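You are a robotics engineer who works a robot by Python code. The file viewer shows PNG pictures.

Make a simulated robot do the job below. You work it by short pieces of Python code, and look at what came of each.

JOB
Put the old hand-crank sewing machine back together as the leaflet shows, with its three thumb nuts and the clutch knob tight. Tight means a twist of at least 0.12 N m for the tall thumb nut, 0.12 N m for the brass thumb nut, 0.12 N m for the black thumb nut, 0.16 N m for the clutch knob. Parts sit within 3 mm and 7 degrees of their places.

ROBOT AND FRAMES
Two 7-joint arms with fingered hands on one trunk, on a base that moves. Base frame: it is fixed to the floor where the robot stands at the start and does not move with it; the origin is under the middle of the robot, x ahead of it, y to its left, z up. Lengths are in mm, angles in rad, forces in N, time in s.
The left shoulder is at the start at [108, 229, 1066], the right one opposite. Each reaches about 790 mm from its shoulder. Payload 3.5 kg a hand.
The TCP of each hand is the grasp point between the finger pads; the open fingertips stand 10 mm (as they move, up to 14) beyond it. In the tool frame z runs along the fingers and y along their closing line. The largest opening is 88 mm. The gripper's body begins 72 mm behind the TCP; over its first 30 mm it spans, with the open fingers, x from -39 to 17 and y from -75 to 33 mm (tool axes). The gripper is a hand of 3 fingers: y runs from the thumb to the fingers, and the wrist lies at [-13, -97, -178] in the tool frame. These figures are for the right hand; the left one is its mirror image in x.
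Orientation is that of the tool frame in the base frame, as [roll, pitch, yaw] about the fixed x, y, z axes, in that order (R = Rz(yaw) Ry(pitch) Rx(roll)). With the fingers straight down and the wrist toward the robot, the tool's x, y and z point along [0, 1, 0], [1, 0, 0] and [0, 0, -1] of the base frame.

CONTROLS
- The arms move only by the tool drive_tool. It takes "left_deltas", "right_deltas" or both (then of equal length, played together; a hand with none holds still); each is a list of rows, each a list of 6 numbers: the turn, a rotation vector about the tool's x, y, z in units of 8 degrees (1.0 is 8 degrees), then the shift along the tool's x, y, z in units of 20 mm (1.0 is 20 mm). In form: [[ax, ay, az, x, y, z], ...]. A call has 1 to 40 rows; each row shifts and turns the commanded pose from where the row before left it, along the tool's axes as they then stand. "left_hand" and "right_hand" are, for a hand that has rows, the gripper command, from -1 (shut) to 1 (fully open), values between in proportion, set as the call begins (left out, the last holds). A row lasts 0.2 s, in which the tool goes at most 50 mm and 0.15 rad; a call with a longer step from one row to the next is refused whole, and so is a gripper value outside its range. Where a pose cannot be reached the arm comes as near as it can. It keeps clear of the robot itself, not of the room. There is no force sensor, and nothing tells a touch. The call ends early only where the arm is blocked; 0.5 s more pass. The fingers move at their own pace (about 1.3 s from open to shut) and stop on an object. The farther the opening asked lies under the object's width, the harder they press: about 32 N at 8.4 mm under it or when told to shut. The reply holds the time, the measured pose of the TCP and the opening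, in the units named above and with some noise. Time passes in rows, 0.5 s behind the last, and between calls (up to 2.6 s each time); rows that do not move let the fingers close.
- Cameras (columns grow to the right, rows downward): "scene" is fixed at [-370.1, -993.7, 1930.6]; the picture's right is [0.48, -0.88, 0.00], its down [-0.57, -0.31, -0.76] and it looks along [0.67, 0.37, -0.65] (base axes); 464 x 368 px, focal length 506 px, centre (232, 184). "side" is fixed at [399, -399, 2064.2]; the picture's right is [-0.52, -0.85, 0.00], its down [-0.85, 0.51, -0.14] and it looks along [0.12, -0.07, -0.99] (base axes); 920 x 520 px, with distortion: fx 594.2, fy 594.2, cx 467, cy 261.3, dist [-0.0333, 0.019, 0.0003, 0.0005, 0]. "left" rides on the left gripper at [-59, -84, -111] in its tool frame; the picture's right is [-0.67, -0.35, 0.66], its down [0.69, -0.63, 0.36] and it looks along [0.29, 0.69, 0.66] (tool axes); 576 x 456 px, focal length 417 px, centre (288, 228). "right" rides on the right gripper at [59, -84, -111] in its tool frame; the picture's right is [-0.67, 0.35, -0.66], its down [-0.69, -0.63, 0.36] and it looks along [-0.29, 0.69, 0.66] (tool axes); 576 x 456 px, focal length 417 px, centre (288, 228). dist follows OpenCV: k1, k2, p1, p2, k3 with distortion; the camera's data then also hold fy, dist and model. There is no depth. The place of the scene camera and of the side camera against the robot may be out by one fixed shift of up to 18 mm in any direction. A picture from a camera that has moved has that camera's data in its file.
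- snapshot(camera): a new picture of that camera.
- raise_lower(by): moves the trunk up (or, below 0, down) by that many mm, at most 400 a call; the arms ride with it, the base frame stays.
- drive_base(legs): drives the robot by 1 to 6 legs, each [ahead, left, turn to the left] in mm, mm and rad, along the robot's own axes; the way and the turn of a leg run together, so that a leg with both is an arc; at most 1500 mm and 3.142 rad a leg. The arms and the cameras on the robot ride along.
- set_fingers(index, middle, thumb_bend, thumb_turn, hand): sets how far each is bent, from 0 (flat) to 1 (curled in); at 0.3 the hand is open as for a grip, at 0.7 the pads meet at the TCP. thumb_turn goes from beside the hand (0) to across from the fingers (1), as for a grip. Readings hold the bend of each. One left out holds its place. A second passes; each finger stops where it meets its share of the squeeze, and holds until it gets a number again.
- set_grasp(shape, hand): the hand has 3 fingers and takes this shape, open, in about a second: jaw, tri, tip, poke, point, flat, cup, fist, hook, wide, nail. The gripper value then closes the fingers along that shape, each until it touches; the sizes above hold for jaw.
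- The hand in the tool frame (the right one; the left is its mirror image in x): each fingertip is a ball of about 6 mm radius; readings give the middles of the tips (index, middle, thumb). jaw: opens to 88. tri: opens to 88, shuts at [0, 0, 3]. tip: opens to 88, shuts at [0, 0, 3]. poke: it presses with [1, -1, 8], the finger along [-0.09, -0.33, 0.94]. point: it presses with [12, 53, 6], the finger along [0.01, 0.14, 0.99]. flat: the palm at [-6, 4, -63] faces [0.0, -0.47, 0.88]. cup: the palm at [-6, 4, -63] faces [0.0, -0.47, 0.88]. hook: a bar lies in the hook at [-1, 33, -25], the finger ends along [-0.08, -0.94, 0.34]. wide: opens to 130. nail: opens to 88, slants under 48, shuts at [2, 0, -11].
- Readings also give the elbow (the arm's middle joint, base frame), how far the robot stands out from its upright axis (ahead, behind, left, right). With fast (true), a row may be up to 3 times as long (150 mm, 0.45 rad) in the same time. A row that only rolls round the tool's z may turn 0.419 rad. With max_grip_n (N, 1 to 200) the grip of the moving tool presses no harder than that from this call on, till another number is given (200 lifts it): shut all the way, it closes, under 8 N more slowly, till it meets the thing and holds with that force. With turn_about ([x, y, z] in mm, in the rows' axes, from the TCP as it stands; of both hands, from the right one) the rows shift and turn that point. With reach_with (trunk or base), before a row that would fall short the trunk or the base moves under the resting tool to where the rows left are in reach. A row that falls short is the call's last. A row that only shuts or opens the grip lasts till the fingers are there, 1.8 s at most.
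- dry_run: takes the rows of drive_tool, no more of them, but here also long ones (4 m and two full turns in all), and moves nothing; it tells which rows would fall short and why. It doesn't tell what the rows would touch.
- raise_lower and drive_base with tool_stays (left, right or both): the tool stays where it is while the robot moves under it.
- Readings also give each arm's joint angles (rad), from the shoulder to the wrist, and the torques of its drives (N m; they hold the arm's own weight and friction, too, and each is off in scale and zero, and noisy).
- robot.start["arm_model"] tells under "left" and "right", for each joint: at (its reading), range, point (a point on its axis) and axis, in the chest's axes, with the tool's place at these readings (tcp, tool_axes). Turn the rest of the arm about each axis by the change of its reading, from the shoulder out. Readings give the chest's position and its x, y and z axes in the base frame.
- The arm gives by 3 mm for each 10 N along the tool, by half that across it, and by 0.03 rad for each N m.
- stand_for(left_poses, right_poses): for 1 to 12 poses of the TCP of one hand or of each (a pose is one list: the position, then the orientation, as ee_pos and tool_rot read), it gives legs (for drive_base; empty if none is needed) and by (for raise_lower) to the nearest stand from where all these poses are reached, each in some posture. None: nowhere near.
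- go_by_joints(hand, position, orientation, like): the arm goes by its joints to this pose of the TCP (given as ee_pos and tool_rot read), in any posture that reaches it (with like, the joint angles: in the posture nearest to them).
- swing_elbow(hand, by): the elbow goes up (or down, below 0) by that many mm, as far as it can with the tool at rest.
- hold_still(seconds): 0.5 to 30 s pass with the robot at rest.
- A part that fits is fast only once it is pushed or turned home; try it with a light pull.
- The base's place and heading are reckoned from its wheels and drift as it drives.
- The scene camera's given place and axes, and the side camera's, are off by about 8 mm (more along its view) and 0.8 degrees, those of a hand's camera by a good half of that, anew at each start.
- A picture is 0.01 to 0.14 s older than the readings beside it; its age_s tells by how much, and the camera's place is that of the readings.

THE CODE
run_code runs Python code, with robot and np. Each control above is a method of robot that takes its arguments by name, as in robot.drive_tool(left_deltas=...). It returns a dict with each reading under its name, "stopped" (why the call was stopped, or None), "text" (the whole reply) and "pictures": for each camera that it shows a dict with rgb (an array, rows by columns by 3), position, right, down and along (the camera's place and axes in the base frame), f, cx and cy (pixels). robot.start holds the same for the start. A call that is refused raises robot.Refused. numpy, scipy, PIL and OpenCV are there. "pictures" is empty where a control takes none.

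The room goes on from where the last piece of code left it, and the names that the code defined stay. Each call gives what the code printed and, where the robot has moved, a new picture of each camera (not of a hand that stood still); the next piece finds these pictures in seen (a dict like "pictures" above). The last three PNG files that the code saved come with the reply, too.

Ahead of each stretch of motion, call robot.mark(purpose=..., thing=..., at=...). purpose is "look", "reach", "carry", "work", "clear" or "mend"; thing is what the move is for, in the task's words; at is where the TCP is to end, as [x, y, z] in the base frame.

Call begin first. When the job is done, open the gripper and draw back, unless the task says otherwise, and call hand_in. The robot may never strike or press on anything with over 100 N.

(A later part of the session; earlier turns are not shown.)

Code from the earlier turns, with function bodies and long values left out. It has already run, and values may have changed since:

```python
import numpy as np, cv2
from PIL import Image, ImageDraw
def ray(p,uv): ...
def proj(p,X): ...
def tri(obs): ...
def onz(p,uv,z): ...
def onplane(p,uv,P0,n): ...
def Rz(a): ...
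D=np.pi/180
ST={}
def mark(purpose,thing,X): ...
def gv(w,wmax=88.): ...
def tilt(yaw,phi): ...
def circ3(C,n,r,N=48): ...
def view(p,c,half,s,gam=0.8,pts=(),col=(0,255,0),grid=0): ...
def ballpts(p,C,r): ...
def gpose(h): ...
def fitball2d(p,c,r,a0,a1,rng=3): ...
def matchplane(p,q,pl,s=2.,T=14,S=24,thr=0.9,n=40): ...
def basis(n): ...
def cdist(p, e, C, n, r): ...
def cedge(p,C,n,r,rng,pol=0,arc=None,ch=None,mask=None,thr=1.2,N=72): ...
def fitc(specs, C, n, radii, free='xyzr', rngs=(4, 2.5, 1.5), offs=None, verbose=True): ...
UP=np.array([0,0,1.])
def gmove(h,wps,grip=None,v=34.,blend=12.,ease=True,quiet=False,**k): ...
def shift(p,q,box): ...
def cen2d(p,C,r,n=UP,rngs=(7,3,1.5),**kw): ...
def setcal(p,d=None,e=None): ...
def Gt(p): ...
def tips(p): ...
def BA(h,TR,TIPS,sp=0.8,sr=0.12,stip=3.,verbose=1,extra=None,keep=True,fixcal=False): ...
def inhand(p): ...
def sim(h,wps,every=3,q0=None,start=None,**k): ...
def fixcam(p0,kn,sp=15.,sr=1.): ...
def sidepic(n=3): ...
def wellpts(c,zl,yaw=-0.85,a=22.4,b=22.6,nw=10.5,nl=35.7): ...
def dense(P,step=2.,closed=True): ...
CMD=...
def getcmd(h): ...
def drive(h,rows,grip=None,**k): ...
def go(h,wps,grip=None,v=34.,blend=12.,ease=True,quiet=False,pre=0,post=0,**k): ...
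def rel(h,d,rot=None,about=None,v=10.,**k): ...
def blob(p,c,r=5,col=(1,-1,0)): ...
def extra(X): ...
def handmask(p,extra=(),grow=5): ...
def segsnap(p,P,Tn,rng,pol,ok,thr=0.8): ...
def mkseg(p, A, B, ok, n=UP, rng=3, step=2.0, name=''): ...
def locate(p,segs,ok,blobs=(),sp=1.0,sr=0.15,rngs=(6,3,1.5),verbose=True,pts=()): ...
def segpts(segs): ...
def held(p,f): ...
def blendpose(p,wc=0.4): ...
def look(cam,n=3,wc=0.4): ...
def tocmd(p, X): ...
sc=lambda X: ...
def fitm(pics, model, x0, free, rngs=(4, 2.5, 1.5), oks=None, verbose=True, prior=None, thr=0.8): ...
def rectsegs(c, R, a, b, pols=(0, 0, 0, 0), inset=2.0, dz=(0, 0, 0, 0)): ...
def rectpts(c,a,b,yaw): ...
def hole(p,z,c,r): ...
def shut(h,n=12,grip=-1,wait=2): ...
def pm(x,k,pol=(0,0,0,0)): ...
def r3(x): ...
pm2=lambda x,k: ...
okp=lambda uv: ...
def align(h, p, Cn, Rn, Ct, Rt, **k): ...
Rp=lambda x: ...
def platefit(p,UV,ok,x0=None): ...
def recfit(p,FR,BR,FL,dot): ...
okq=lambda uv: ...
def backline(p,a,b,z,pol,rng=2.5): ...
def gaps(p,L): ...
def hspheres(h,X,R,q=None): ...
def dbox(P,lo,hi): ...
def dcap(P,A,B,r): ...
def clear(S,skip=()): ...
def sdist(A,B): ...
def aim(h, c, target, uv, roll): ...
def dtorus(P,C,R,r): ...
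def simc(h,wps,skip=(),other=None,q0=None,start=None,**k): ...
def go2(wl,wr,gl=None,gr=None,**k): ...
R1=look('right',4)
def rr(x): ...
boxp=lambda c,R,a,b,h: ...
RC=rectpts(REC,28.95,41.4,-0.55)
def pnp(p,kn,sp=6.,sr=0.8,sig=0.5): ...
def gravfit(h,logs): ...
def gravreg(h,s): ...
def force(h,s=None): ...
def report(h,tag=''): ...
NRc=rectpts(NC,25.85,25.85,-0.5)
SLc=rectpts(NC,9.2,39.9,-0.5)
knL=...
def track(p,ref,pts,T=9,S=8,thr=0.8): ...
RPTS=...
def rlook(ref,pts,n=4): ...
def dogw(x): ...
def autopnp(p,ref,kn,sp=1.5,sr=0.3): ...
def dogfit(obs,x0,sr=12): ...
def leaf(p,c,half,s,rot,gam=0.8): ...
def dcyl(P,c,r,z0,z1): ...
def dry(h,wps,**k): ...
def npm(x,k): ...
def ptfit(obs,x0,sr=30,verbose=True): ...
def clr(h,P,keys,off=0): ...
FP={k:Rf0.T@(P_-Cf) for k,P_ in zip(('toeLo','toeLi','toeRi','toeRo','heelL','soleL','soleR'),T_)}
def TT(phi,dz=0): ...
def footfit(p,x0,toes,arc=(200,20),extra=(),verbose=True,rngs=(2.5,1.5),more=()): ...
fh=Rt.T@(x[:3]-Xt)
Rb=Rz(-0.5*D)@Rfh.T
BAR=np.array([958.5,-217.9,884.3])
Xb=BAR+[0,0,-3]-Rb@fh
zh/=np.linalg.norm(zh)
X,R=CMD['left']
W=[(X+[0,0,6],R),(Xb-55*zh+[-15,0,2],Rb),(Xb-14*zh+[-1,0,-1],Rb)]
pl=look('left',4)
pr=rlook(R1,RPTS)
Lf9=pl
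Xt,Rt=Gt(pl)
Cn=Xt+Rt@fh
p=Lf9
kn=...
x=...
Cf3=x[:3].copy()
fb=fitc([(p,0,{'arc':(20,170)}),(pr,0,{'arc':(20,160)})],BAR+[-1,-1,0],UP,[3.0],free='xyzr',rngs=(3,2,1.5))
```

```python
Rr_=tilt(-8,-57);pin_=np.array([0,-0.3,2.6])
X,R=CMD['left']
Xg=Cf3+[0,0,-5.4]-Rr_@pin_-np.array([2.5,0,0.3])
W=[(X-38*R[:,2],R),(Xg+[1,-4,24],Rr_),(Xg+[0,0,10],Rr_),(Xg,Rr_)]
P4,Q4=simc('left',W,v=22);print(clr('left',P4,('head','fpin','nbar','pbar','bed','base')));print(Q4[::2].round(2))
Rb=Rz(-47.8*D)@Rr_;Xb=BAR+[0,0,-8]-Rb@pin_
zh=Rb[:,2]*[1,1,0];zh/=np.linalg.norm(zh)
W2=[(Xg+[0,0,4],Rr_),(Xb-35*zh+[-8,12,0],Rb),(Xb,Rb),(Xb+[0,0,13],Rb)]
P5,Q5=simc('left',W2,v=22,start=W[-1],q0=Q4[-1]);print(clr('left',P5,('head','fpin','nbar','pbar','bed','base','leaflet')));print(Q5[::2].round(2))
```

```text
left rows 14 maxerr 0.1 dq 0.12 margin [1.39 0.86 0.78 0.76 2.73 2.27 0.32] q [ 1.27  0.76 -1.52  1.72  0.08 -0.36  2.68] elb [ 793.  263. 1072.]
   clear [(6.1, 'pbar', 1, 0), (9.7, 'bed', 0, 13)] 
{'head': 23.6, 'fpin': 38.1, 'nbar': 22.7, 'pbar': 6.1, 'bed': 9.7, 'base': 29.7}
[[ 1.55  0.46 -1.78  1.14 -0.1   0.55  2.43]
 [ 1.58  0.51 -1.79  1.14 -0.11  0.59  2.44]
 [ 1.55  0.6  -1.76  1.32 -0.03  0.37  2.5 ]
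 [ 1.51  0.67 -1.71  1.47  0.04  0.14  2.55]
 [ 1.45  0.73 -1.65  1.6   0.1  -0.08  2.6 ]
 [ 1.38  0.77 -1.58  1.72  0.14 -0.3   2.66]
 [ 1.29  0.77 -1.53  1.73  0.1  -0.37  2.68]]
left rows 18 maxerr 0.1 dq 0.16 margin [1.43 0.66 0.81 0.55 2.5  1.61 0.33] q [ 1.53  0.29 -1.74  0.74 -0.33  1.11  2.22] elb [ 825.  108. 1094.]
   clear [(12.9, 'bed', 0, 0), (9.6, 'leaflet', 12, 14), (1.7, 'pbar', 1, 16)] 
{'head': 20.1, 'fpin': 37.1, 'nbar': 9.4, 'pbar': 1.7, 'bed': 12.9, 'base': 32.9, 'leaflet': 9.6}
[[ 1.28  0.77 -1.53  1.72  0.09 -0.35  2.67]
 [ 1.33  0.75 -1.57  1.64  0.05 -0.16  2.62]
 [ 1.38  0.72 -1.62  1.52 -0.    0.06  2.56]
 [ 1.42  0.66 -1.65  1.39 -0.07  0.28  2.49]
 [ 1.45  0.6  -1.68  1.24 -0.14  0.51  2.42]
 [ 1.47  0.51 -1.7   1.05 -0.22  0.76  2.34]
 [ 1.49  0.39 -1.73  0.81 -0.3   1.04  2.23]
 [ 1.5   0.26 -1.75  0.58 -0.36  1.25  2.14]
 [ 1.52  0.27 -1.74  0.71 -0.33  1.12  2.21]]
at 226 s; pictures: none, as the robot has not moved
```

```python
Rr_=tilt(3,-57)
Xg=Cf3+[0,0,-5.4]-Rr_@pin_-np.array([2.5,0,0.3])
W=[(X-38*R[:,2],R),(Xg+[1,-4,24],Rr_),(Xg+[0,0,10],Rr_),(Xg,Rr_)]
P4,Q4=simc('left',W,v=22);print(clr('left',P4,('head','fpin','nbar','pbar','bed','base')));print(Q4[-1].round(2))
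Rb=Rz(-47.8*D)@Rr_;Xb=BAR+[0,0,-8]-Rb@pin_
zh=Rb[:,2]*[1,1,0];zh/=np.linalg.norm(zh)
W2=[(Xg+[0,0,4],Rr_),(Xb-35*zh+[-8,12,0],Rb),(Xb,Rb),(Xb+[0,0,13],Rb)]
P5,Q5=simc('left',W2,v=22,start=W[-1],q0=Q4[-1]);print(clr('left',P5,('head','fpin','nbar','pbar','bed','base','leaflet')))
mark('mend','presser foot',Xg)
go('left',[(X-12*R[:,2],R)],v=12,quiet=True)
go('left',W[:3],v=22,grip=gv(27),max_grip_n=7)
pl=look('left',4);pr=rlook(R1,RPTS);Lf10=pl;print(tips(pl))
Image.fromarray(view(pl,(315,300),(65,75),7,gam=0.5,pts=[circ3(Cf3,UP,6.5)])).save('a.png')
Image.fromarray(view(pr,(75,170),(60,50),8,gam=0.55,pts=[circ3(Cf3,UP,6.5),ballpts(pr,tips(pl)[0],6),ballpts(pr,tips(pl)[2],6)])).save('b.png')
```

```text
left rows 17 maxerr 0.1 dq 0.12 margin [1.39 0.86 0.78 0.67 2.67 2.15 0.16] q [ 1.22  0.74 -1.49  1.82  0.13 -0.7   2.84] elb [ 789.  261. 1057.]
   clear [(6.1, 'pbar', 1, 0), (9.7, 'bed', 0, 16)] 
{'head': 23.6, 'fpin': 38.1, 'nbar': 22.7, 'pbar': 6.1, 'bed': 9.7, 'base': 29.7}
[ 1.22  0.74 -1.49  1.82  0.13 -0.7   2.84]
left rows 18 maxerr 0.1 dq 0.12 margin [1.46 0.84 0.88 0.69 2.59 2.08 0.17] q [ 1.51  0.44 -1.68  1.07 -0.25  0.7   2.42] elb [ 827.  154. 1101.]
   clear [(12.9, 'bed', 0, 0), (1.7, 'pbar', 1, 16)] 
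{'head': 16.7, 'fpin': 31.7, 'nbar': 7.9, 'pbar': 1.7, 'bed': 12.9, 'base': 32.9, 'leaflet': 41.2}
left t 231.2 cmd [ 961.9 -151.2  882.7] rd [ 0.3  0.4 -0.6] G [ 1.3  1.2 -0.8] rot [0.  0.1 0. ] w 23.9 F [-0.7  1.3  1. ] t567 [0.03 0.01 0.01]
     elb [ 772.  267. 1036.] q [ 1.11  0.73 -1.32  1.84  0.26 -0.71  2.6 ]
rlook n 12 de [ 0.75  0.37  0.   -0.07  0.05  0.03] med 0.06
[array([ 981.31, -153.07,  880.7 ]), array([ 957.31, -113.64,  898.19]), array([ 941.51, -154.25,  880.97])]
at 231 s; pictures: scene, left, side, a.png, b.png
```

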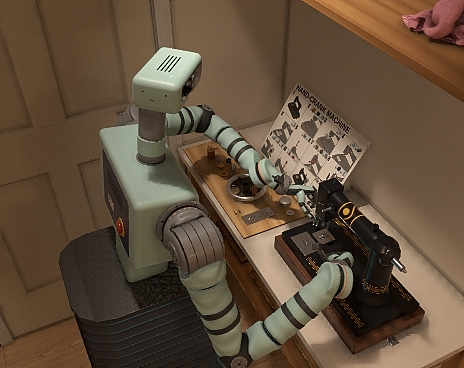

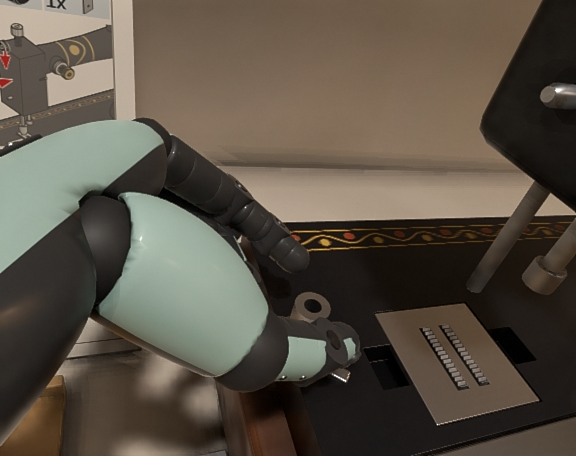

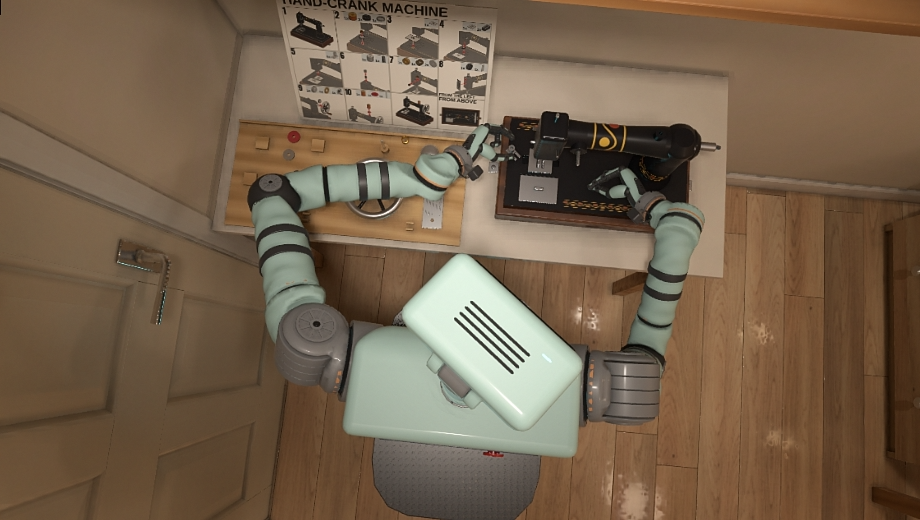

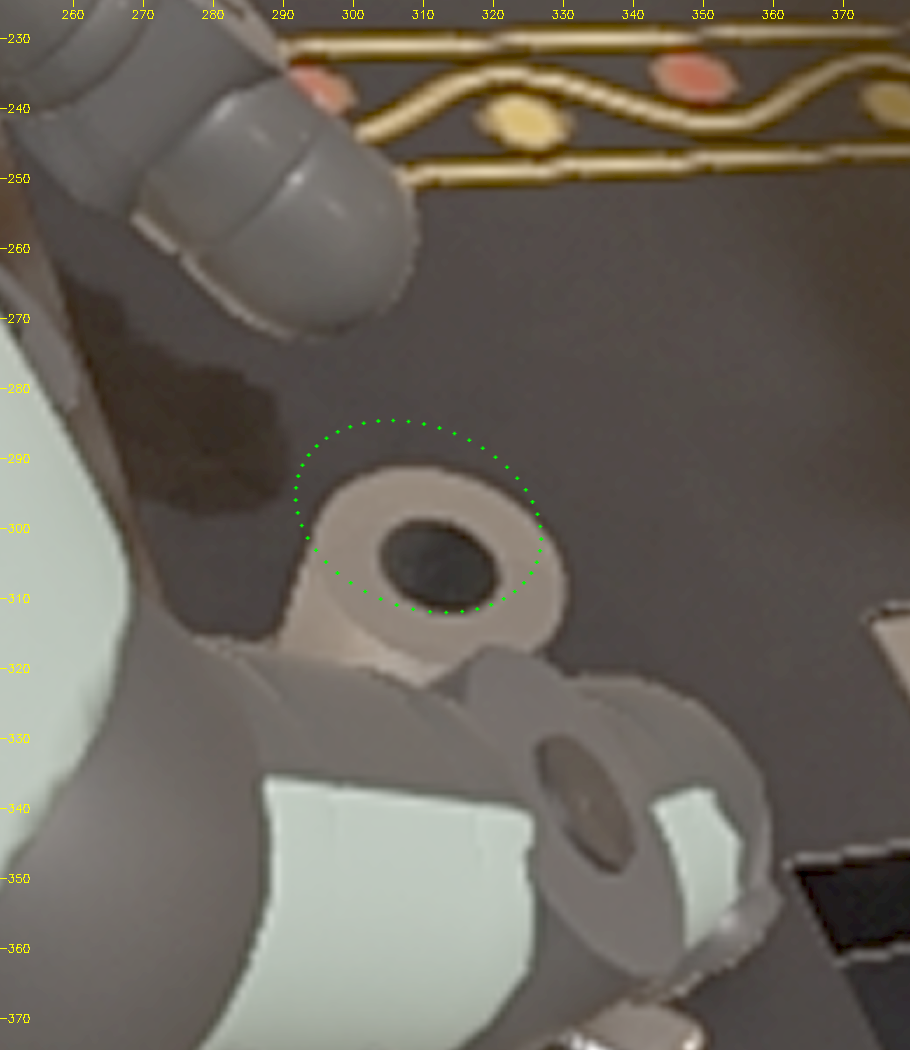

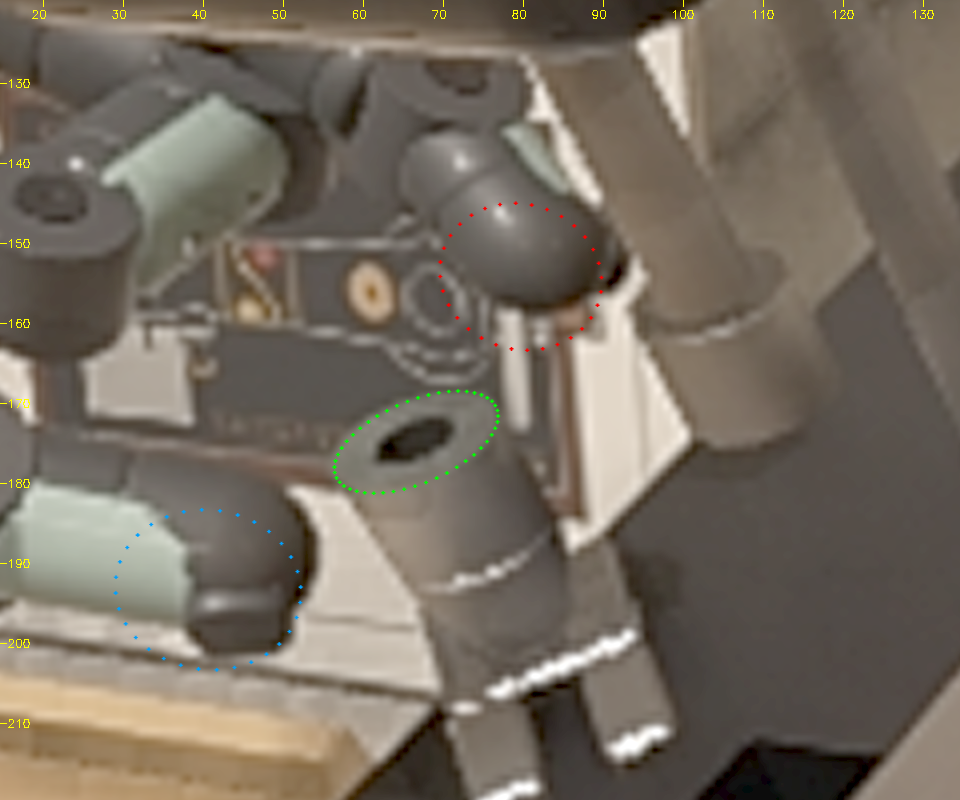

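```python
p=Lf10
Image.fromarray(view(p,(455,360),(105,75),5,gam=0.6,pts=[NRc,SLc])).save('a.png')
f=fitc([(p,0,{'pol':1})],onz(p,(312.5,305.5),877),UP,[3.15],free='xy',rngs=(2,1.5));uvS=proj(p,f['C'])
kn=[(Cf3,uvS),(NRc[0],(436.5,425.5)),(NRc[3],(540.5,401.5)),(NRc[1],(373.5,311.5)),(NRc[2],(464.5,302)),(SLc[1],(362,347.7)),(SLc[2],(509,326.5)),(SLc[3],(536,360.5))]
print([proj(p,k[0]).round(1) for k in kn])
pnp(p,kn,sp=2,sr=0.25);print(Gt(p)[0]-CMD['left'][0],tips(p),ST['left_fingertips'])
Image.fromarray(view(pr,(75,170),(60,50),8,gam=0.55,pts=[circ3(Cf3,UP,6.5),ballpts(pr,tips(p)[0],6),ballpts(pr,tips(p)[2],6)])).save('b.png')
Image.fromarray(view(p,(315,300),(65,75),7,gam=0.5,pts=[circ3(Cf3,UP,6.5),ballpts(p,tips(p)[0],6),ballpts(p,tips(p)[2],6)])).save('c.png')
```

```text
C [ 960.7  -153.24  877.  ] n  r [3.15] o  N [72] med 0.05
[array([309.3, 297.8]), array([434. , 419.6]), array([539.2, 395.1]), array([371.3, 307.4]), array([463. , 297.4]), array([359. , 342.5]), array([507.3, 321.4]), array([535.1, 354.7])]
e [-1.31 -2.59 -0.7   0.07 -0.02  0.13] [[0.2, -1.1], [-0.3, 0.2], [0.1, -0.7], [0.0, 1.1], [0.1, 0.3], [-0.6, 0.4], [-0.2, 0.0], [0.5, -0.4]]
[1.87 1.77 1.65] [array([ 982.69, -151.76,  882.75]), array([ 958.69, -112.32,  900.22]), array([ 942.89, -152.97,  883.09])] [[-0.5, 18.8, 3.7], [7.0, -3.1, -39.9], [-0.2, -21.0, 2.8]]
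at 231 s; pictures: a.png, b.png, c.png
```

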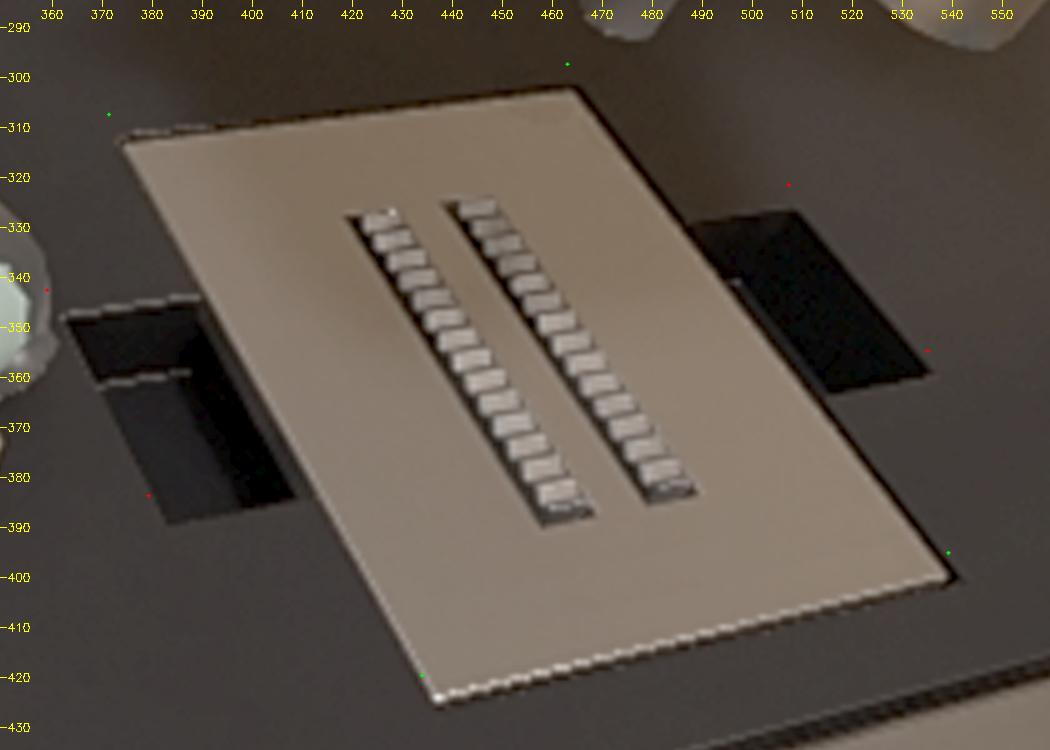

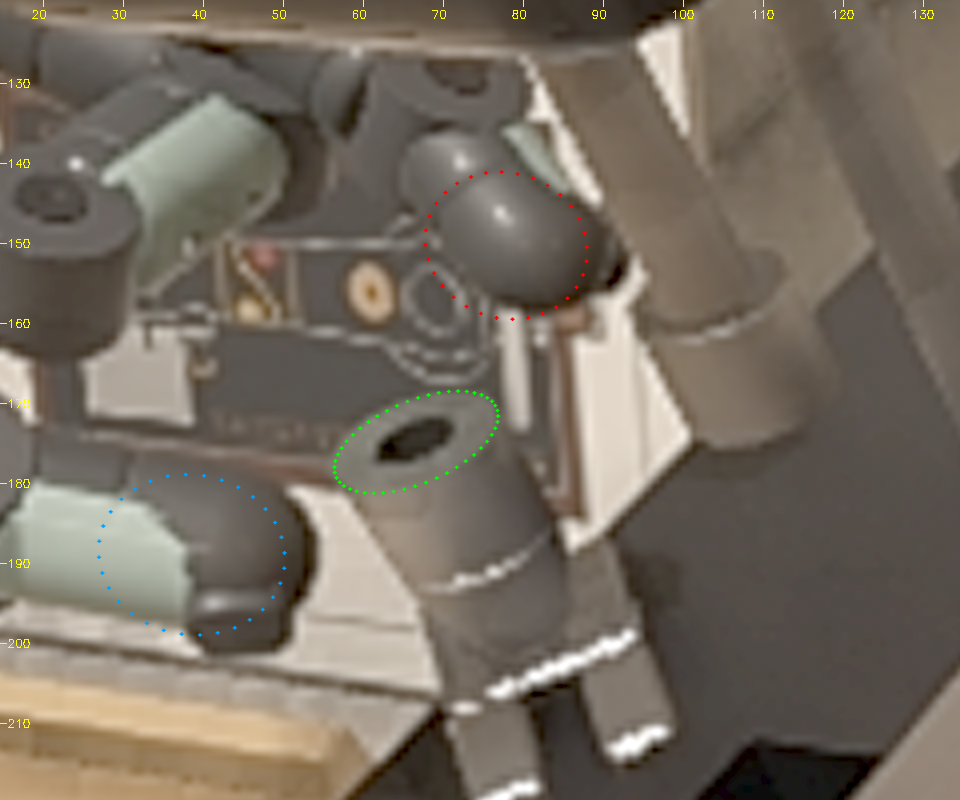

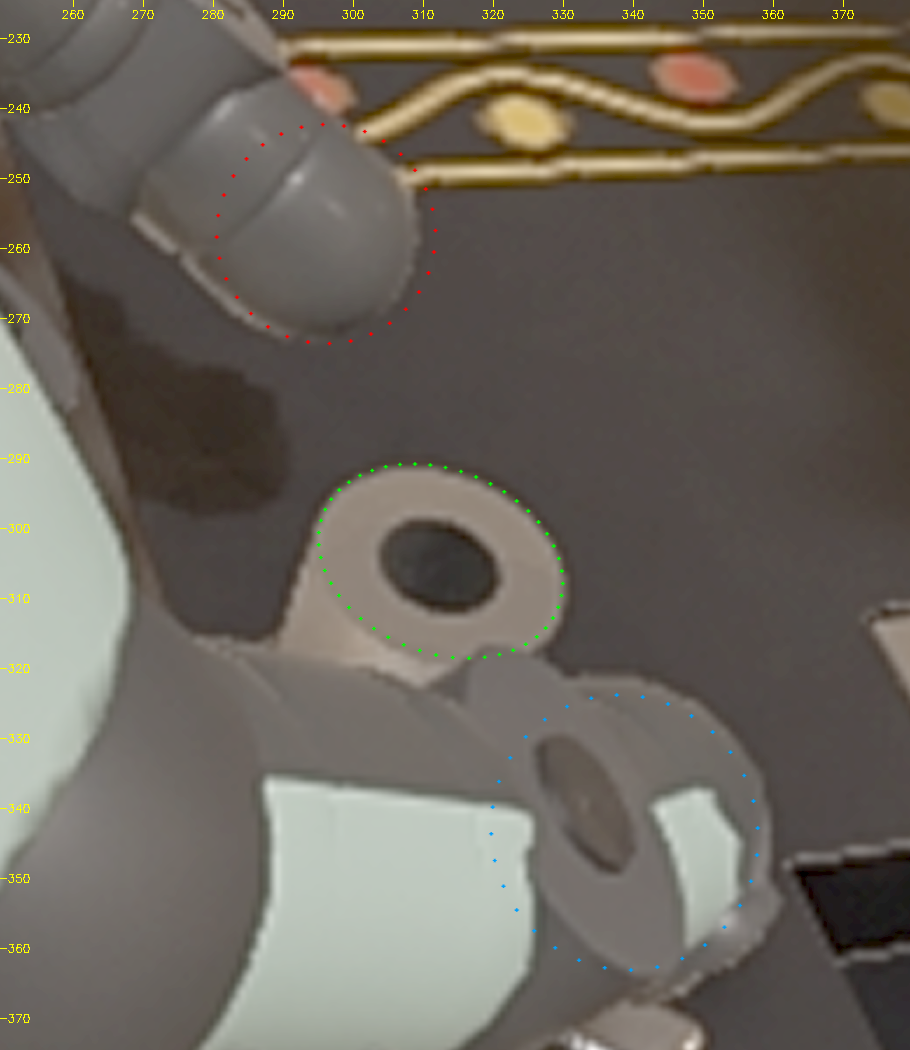

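```python
c1,r1,_=fitball2d(p,(294.5,257.5),14.5,-30,120) if False else (np.array([294.5,257.5]),14.5,0)
Ti,e1=tri([(p,(294.5,257.5)),(pr,(80.5,149.5))]);Tt,e2=tri([(p,(339.8,341.5)),(pr,(42.7,189))])
Xt,Rt=Gt(p);print(Ti,e1,Tt,e2,Rt.T@(Ti-Xt),Rt.T@(Tt-Xt))
mid=(Ti+Tt)/2;print(mid,Cf3,Cf3+[0,0,-5.3]-mid)
```

```text
[ 984.44 -151.93  881.72] [0.32 0.32] [ 944.17 -154.28  882.02] [0.04 0.04] [ 0.21 20.55  4.48] [ -0.05 -19.8    4.53]
[ 964.3  -153.1   881.87] [ 964.19 -153.36  877.03] [ -0.12  -0.26 -10.15]
at 231 s; pictures: none, as the robot has not moved
```

```python
X,R=CMD['left']
go('left',[(X+[0,-0.1,-10.3],R)],v=5,quiet=True)
shut('left',7);report('left')
pl=look('left',4);pr=rlook(R1,RPTS);Lf11=pl;Rf11=pr
Image.fromarray(view(pl,(315,300),(65,75),7,gam=0.5)).save('a.png')
Image.fromarray(view(pr,(75,185),(60,50),8,gam=0.55,pts=[circ3(Cf3,UP,6.5)])).save('b.png')
```

```text
width 7.3 [[0.3, 10.4, 4.0], [7.3, -2.8, -44.9], [-0.2, -10.6, 3.3]] t 233.9
left t 233.9 cmd [ 961.9 -151.3  872.4] rd [0.5 0.3 0.4] G [ 1.  -0.7 -0.1] rot [ 0.   0.1 -0. ] w 7.3 F [-0.1  0.1  0.3] t567 [0.05 0.02 0.  ]
rlook n 12 de [ 0.97  0.3  -0.2  -0.05  0.09  0.04] med 0.07
at 234 s; pictures: scene, left, side, a.png, b.png
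```

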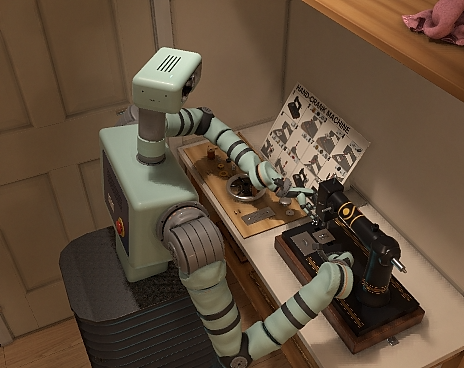

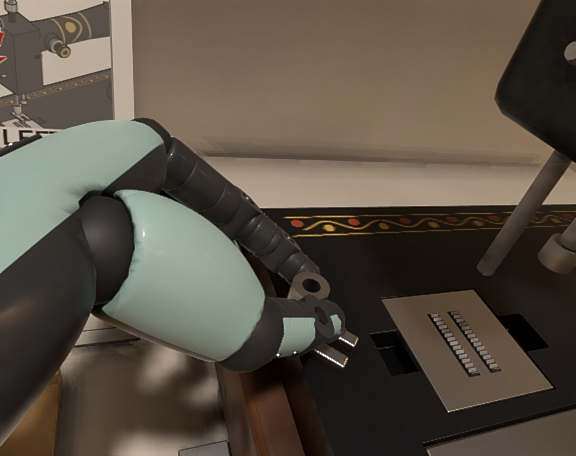

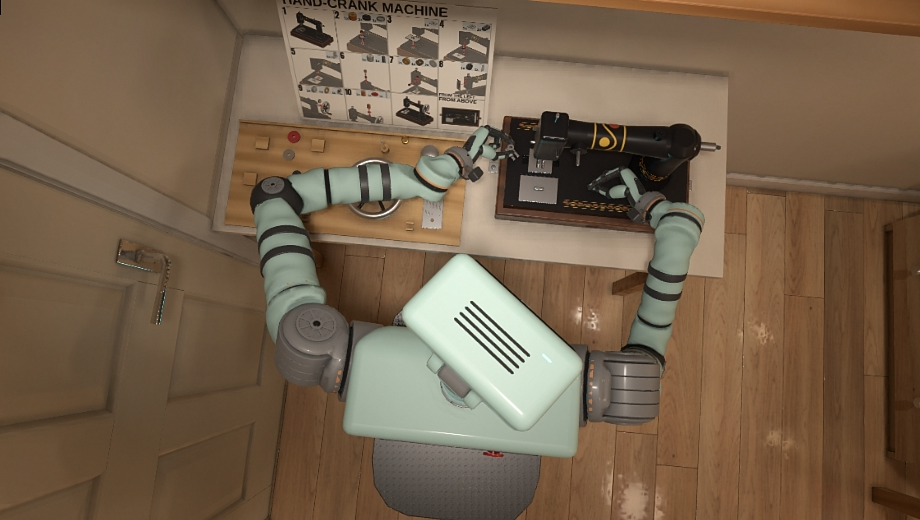

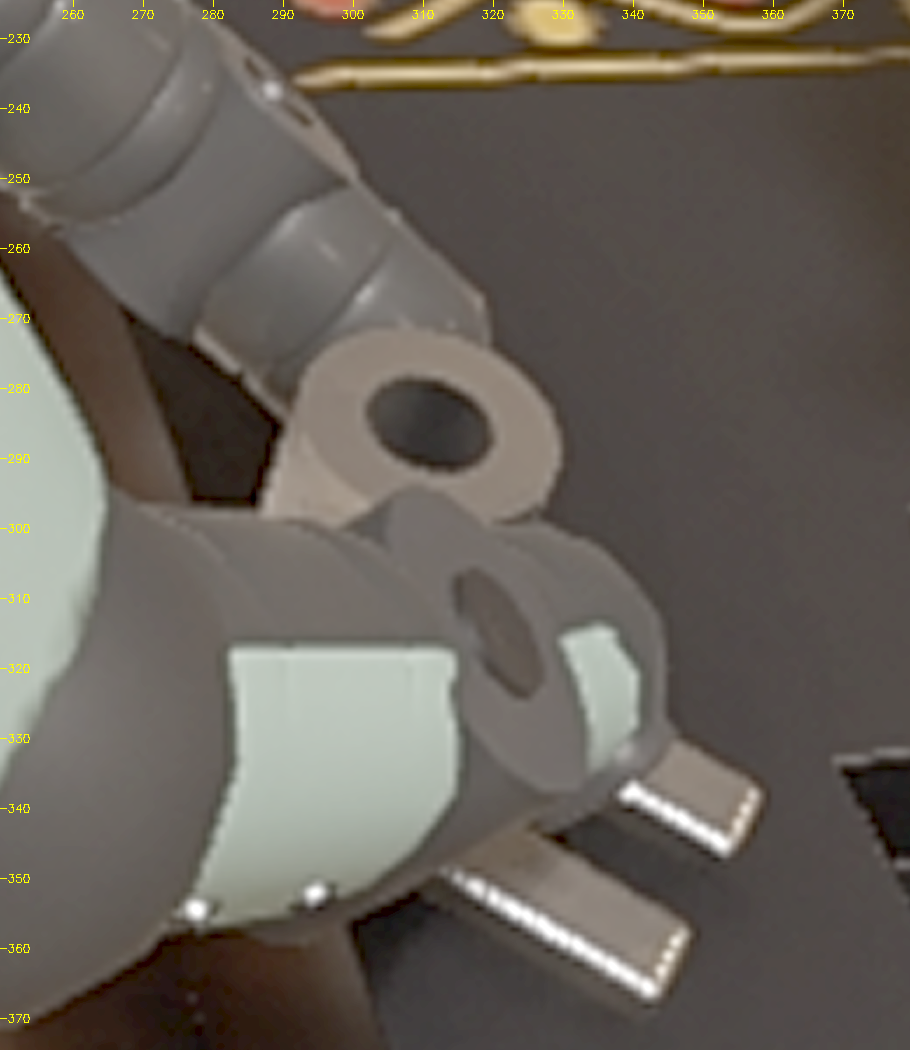

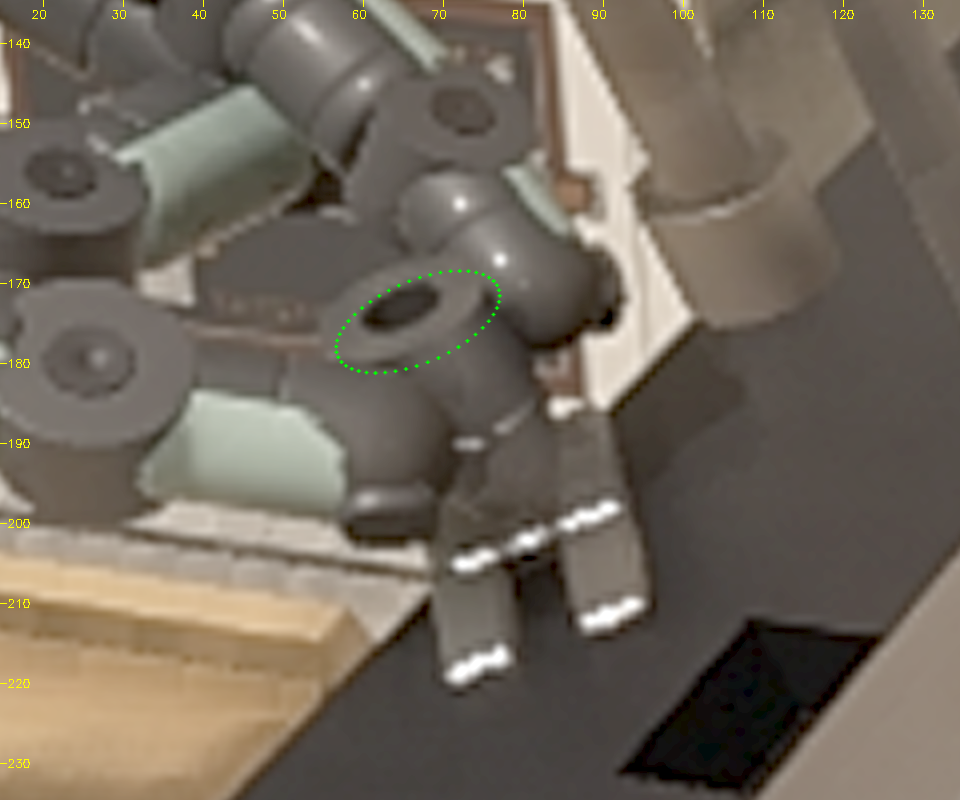

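```python
p=Lf11
k2=track(p,Lf10,[k[0] for k in kn[1:]],T=7,S=8,thr=0.7);pnp(p,k2,sp=2,sr=0.25)
x=footfit(p,np.r_[Cf3+[0,1,0],0,0,47],[(p,'toeLo',(358,337.5)),(p,'toeLi',(353.5,346)),(p,'toeRi',(348,357.5)),(p,'toeRo',(343,366.5)),(pr,'toeLo',(95,209.7)),(pr,'toeRo',(70.7,219.5))],arc=(160,20),more=[(pr,3.15,{'pol':1})])
Xt,Rt=Gt(p);fh=Rt.T@(x[:3]-Xt);Rfh=Rt.T@Rp(x);print(fh,Xt-CMD['left'][0])
BAR=np.array([958.1,-218.3,884.8])
Rb=Rz(-0.5*D)@Rfh.T@(Rt.T@CMD['left'][1]);print('z',Rb[:,2],'y',Rb[:,1])
Xb=BAR+[0,0,-3]-Rb@fh-np.array([3.0,0.3,1.0])
zh=Rb[:,2]*[1,1,0];zh/=np.linalg.norm(zh)
X,R=CMD['left']
W=[(X+[0,-3,3.5],R),(Xb-25*zh+[-6,5,-1],Rb),(Xb,Rb)]
P5,Q5=simc('left',W+[(Xb+[0,0,13],Rb)],v=26);print(clr('left',P5,('head','fpin','nbar','pbar','bed','base','leaflet')));print(Xb)
```

```text
e [-1.37 -2.63 -0.58  0.05  0.    0.09] [[0.0, -0.2], [0.2, -0.0], [-0.5, -0.0], [-0.1, 0.4], [0.2, 0.2], [-0.0, -0.2]]
foot [ 964.8  -150.95  877.2 ] n [-0.006, 0.013, 1.0] yaw 42.2 [ 0.   0.3  0.1 -0.5 -0.6 -1.  -0.4 -1.5 -1.9  0.4  0.2 -0.7]
[-2.78  0.84 -0.6 ] [2.04 1.27 2.1 ]
z [-0.53 -0.64 -0.56] y [ 0.77 -0.64 -0.01]
left rows 14 maxerr 0.1 dq 0.13 margin [1.37 0.87 0.73 0.71 2.59 2.18 0.42] q [ 1.59  0.48 -1.84  1.2   0.12  0.52  2.29] elb [ 829.  158. 1128.]
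   clear [(12.3, 'bed', 0, 0), (-1.2, 'pbar', 0, 12)] 
{'head': 10.5, 'fpin': 26.0, 'nbar': 5.5, 'pbar': -1.2, 'bed': 12.3, 'base': 32.3, 'leaflet': 58.6}
[ 955.11 -217.26  878.16]
at 234 s; pictures: none, as the robot has not moved
```

```python
mark('carry','presser foot',Xb+[0,0,13])
go('left',W,v=30)
pl=look('left',4);pr=rlook(R1,RPTS);Lf12=pl;Rf12=pr
Image.fromarray(view(pl,(320,300),(65,75),7,gam=0.5)).save('a.png')
Image.fromarray(view(pr,(142,195),(45,45),10,gam=0.55,pts=[circ3(BAR-[0,0,3],UP,6.5)])).save('b.png')
```

```text
left t 237.0 cmd [ 955.1 -217.3  878.2] rd [ 4.1 -1.2  1. ] G [1.9 0.1 1.1] rot [ 0.2  0.3 -0.3] w 7.2 F [0.1 1.9 0.7] t567 [0.2  0.04 0.  ]
     elb [ 830.  155. 1124.] q [ 1.58  0.47 -1.85  1.19  0.14  0.53  2.26]
rlook n 11 de [ 0.98  0.18 -0.4  -0.02 -0.03  0.01] med 0.04
at 237 s; pictures: scene, left, side, a.png, b.png
```

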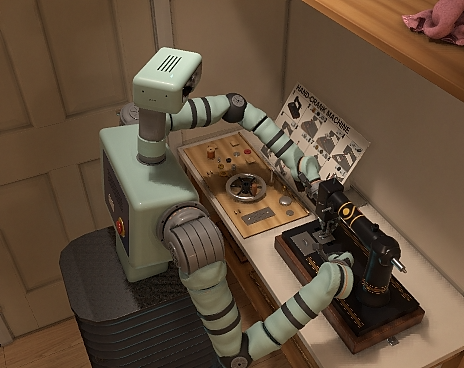

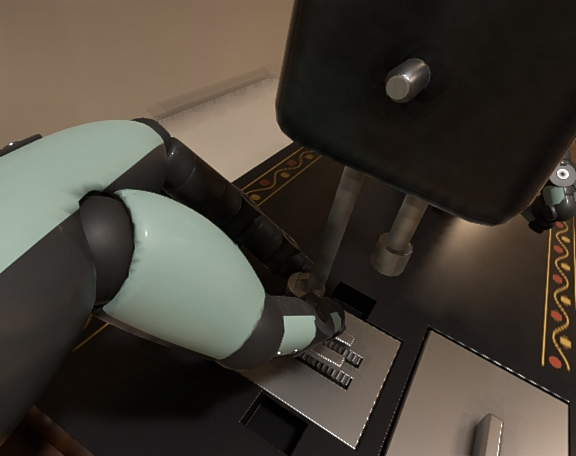

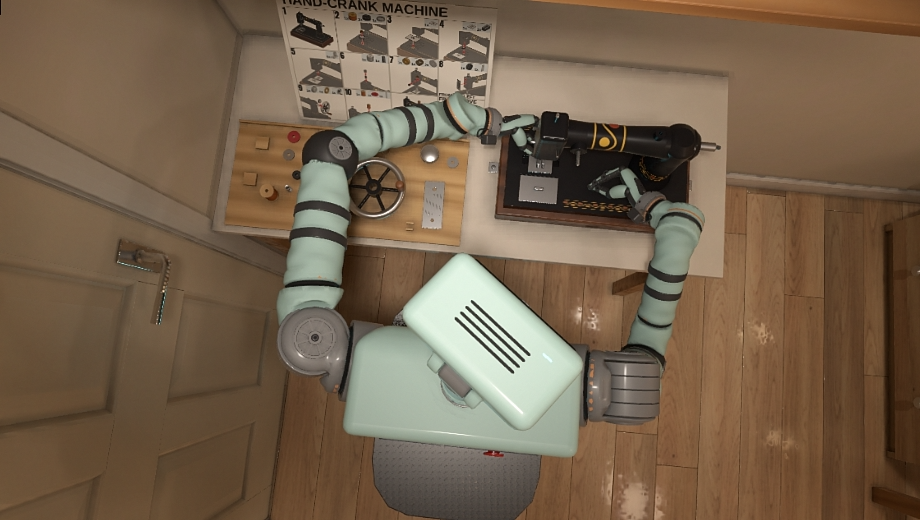

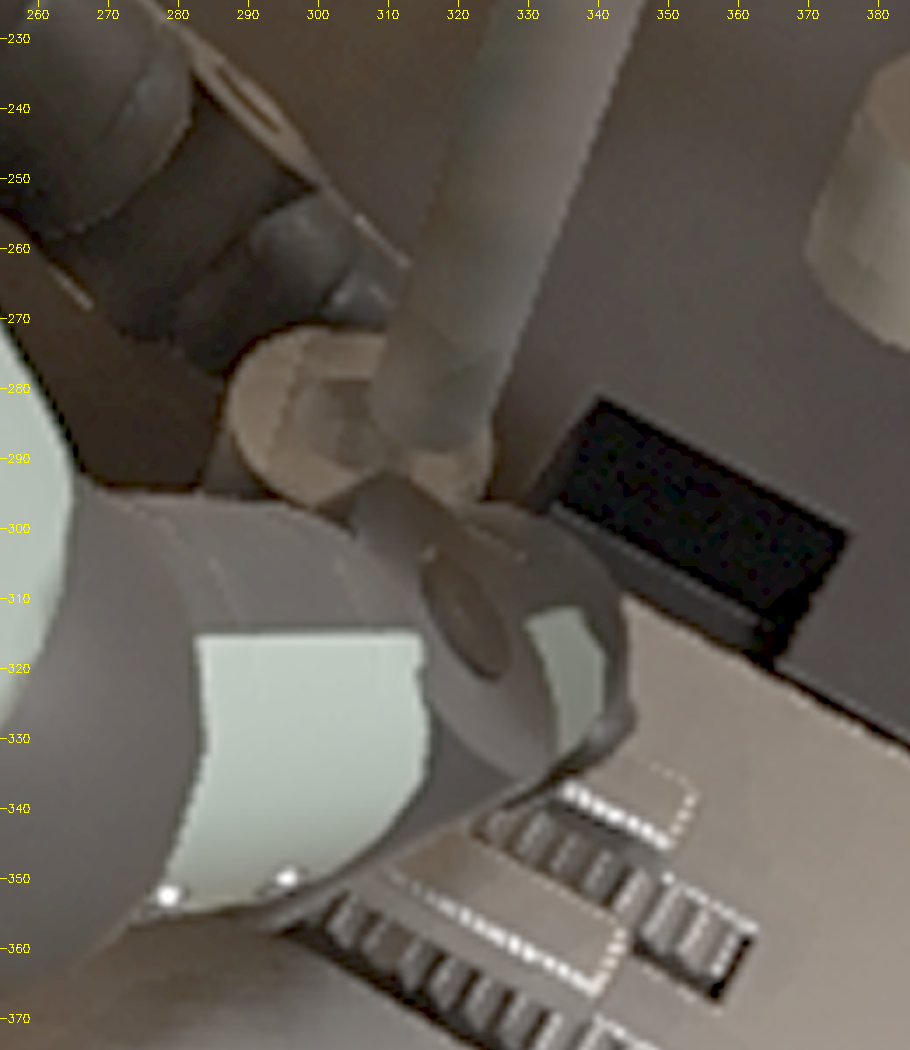

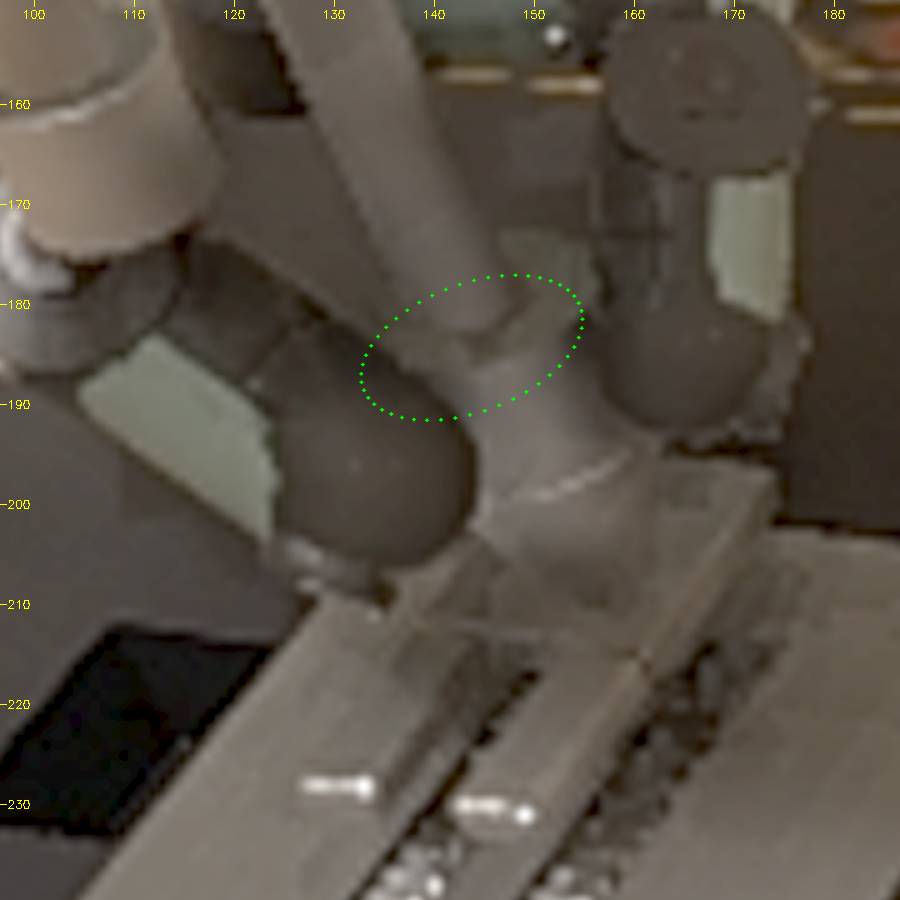

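```python
p=Lf12
kn9=[NRc[0],NRc[3],NRc[1],SLc[0],SLc[1],SLc[2],SLc[3],knL[2][0]]
k2=track(p,Lf9,kn9,T=7,S=10,thr=0.7);pnp(p,k2,sp=2.5,sr=0.25)
def cylfit(pics,C,n,r,s0,s1,pols,free_r=True,rngs=(2.5,1.5),verbose=True):
    # axis position from the silhouette lines of a cylinder
    a,b,n=basis(n)
    def model(x,k):
        c=C+x[0]*a+x[1]*b;w=np.cross(n,pics[k]['position']-c);w/=np.linalg.norm(w);out=[]
        for sg,pol in zip((1,-1),pols[k]):
            if pol is not None: out.append((c+sg*x[2]*w+s0*n,c+sg*x[2]*w+s1*n,pol))
        return out
    x=fitm(pics,model,[0,0,r],[0,1,2] if free_r else [0,1],rngs=rngs,verbose=verbose,thr=0.3)
    return C+x[0]*a+x[1]*b,x[2],np.concatenate([dense([A,B],1.5,False) for k in range(len(pics)) for A,B,_ in model(x,k)]).reshape(len(pics),-1,3)
Cb,rb,Eb=cylfit([p,pr],BAR,UP,3.0,4,22,[(0,0),(0,0)]);print(Cb,rb)
x=footfit(p,np.r_[tri([(p,(306.3,285.3)),(pr,(145,181.5))])[0],0,0,0],[(p,'toeLo',(354,337.5)),(p,'toeLi',(349.7,345.3)),(p,'toeRi',(344,357.5)),(p,'toeRo',(339.3,366.5)),(pr,'toeLo',(149.5,231)),(pr,'toeRo',(127,228)),(pr,(0,0,0),(145,181.5))],arc=(110,270),more=[(pr,6.52,{'arc':(270,130)})],rngs=(1.5,1))
print('bar end',onplane(p,(316.5,289.2),Cb,np.r_[(p['position']-Cb)[:2],0]),onplane(pr,(142.5,183.2),Cb,np.r_[(pr['position']-Cb)[:2],0]))
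pts=[circ3(x[:3],Rp(x)[:,2],6.52),circ3(x[:3],Rp(x)[:,2],3.15),circ3(np.r_[Cb[:2],884.8],UP,rb)]
Image.fromarray(np.hstack([view(p,(312,275),30,9,gam=0.5,pts=pts+[Eb[0]]),view(pr,(142,178),20,13.5,gam=0.5,pts=pts+[Eb[1]])])).save('a.png')
```

```text
e [-1.9  -1.29  1.17 -0.07 -0.12 -0.12] [[-0.2, 0.2], [8.4, 0.5], [-1.8, -0.4], [0.1, -0.4], [-0.2, -0.0], [0.3, 0.0]]
fit [-1.42  0.1   3.04] N [(0, 0, 12), (0, 1, 10), (1, 0, 8), (1, 1, 12)] med 0.1
[ 958.   -219.72  884.8 ] 3.0386630380917072
foot [ 960.49 -217.69  882.22] n [0.006, 0.005, 1.0] yaw -0.1 [ 0.3  0.1  0.2  0.2 -0.3 -0.8 -0.4 -1.  -1.   0.6  0.8  0.7 -0.4 -0.6]
bar end [ 957.06 -219.94  880.69] [ 957.08 -218.8   883.42]
at 237 s; pictures: a.png
```

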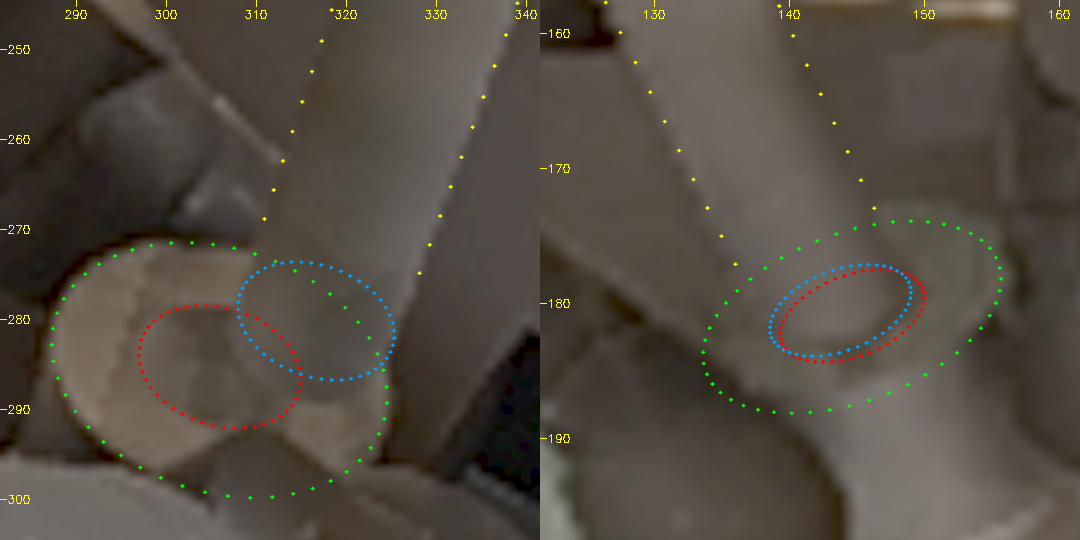

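```python
def latoff(obs,C,n):
    # offset (perpendicular to n) of a point seen at uv from the axis (C,n), by the planes through each camera and the axis
    A=[];b=[]
    for q,uv in obs:
        w=np.cross(n,q['position']-C);w/=np.linalg.norm(w);o,d=ray(q,uv)
        vd=np.cross(w,n);t=((C-o)@vd)/(d@vd);P=o+t*d;A.append(w);b.append((P-C)@w)
    A.append(n);b.append(0);return np.linalg.lstsq(np.array(A),np.array(b),rcond=None)[0],b[:-1]
f=fitc([(pr,0,{'arc':(250,130)})],x[:3],UP,[6.52],free='xy',rngs=(2,1.2));uvr=proj(pr,f['C']);print(uvr)
print(latoff([(p,proj(p,x[:3])),(pr,uvr)],Cb,UP),latoff([(p,proj(p,x[:3])),(pr,(145.4,180.2))],Cb,UP))
Image.fromarray(np.hstack([view(pr,(145,182),18,15,gam=0.4),view(pr,(145,182),18,15,gam=0.4,pts=f['rings'])])).save('a.png')
```

```text
C [ 961.69 -217.31  882.22] n  r [6.52] o  N [43] med 0.16
[145.13 179.51]
(array([2.67, 1.41, 0.  ]), [np.float64(-2.9208638581077726), np.float64(0.9116397508467732)]) (array([2.66, 1.44, 0.  ]), [np.float64(-2.9208638581077726), np.float64(0.8831660337868596)])
at 237 s; pictures: a.png
```

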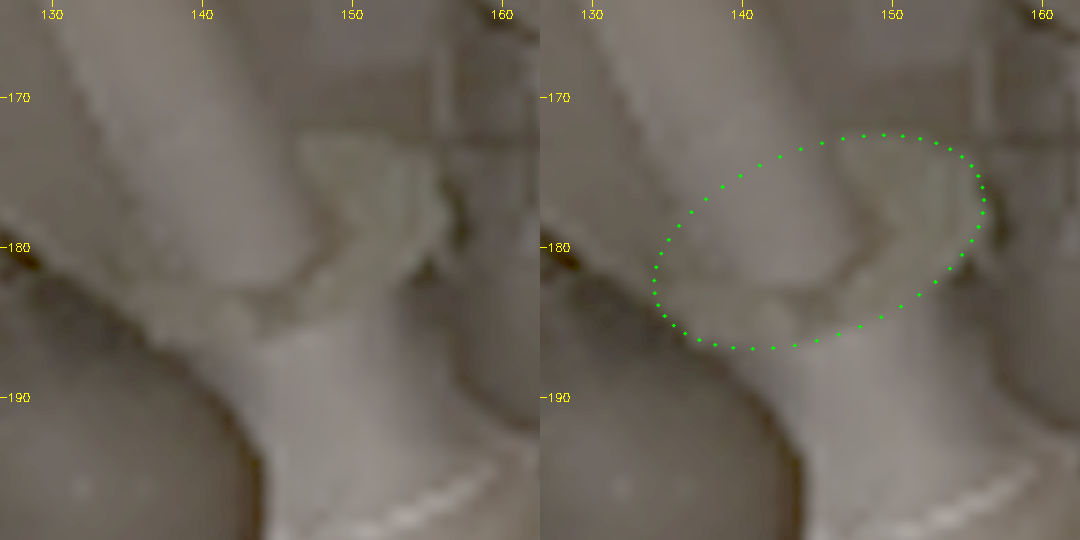

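```python
X,R=CMD['left']
go('left',[(X+[-2.8,-1.6,0.8],R)],v=5)
pl=look('left',4);pr=rlook(R1,RPTS);Lf13=pl;Rf13=pr;p=pl
k2=track(p,Lf12,kn9,T=7,S=10,thr=0.7);pnp(p,k2,sp=2.5,sr=0.25)
Cb,rb,Eb=cylfit([p,pr],Cb,UP,3.04,4,22,[(0,0),(0,0)],free_r=False);print(Cb)
Xt,Rt=Gt(p);X12,R12=Gt(Lf12);C0=Xt+Rt@R12.T@(x[:3]-X12)
fl=fitc([(p,0,{'arc':(110,265)})],C0,UP,[6.52],free='xy',rngs=(2.5,1.2));fr=fitc([(pr,0,{'arc':(280,130)})],f['C']+[-2.8,-1.6,0.8],UP,[6.52],free='xy',rngs=(2,1.2))
print(latoff([(p,proj(p,fl['C'])),(pr,proj(pr,fr['C']))],Cb,UP))
Image.fromarray(np.hstack([view(p,(310,275),30,9,gam=0.5,pts=fl['rings']+[Eb[0]]),view(pr,(142,178),20,13.5,gam=0.5,pts=fr['rings']+[Eb[1]])])).save('a.png')
```

```text
left t 237.6 cmd [ 952.3 -218.9  879. ] rd [ 1.4 -1.1  0.2] G [ 1.9  1.  -0.4] rot [ 0.2  0.2 -0.1] w 7.2 F [-0.2  2.   0.2] t567 [ 0.28 -0.02  0.05]
rlook n 10 de [ 0.85  0.36 -0.41 -0.05 -0.07  0.02] med 0.03
e [-2.38 -1.14  1.46 -0.05 -0.04  0.  ] [[0.0, 0.0], [14.6, 11.0], [-1.3, -0.5], [-0.2, -0.2], [-0.0, -0.0], [0.2, 0.1]]
fit [-0.15  0.15  3.04] N [(0, 0, 12), (0, 1, 9), (1, 0, 9), (1, 1, 12)] med 0.13
[ 957.85 -219.87  884.8 ]
C [ 957.4  -218.88  881.92] n  r [6.52] o  N [28] med 0.07
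C [ 957.95 -219.15  883.02] n  r [6.52] o  N [39] med 0.15
(array([-0.28,  0.33,  0.  ]), [np.float64(0.18444005196153548), np.float64(-0.43156747943299845)])
at 238 s; pictures: scene, left, side, a.png
```

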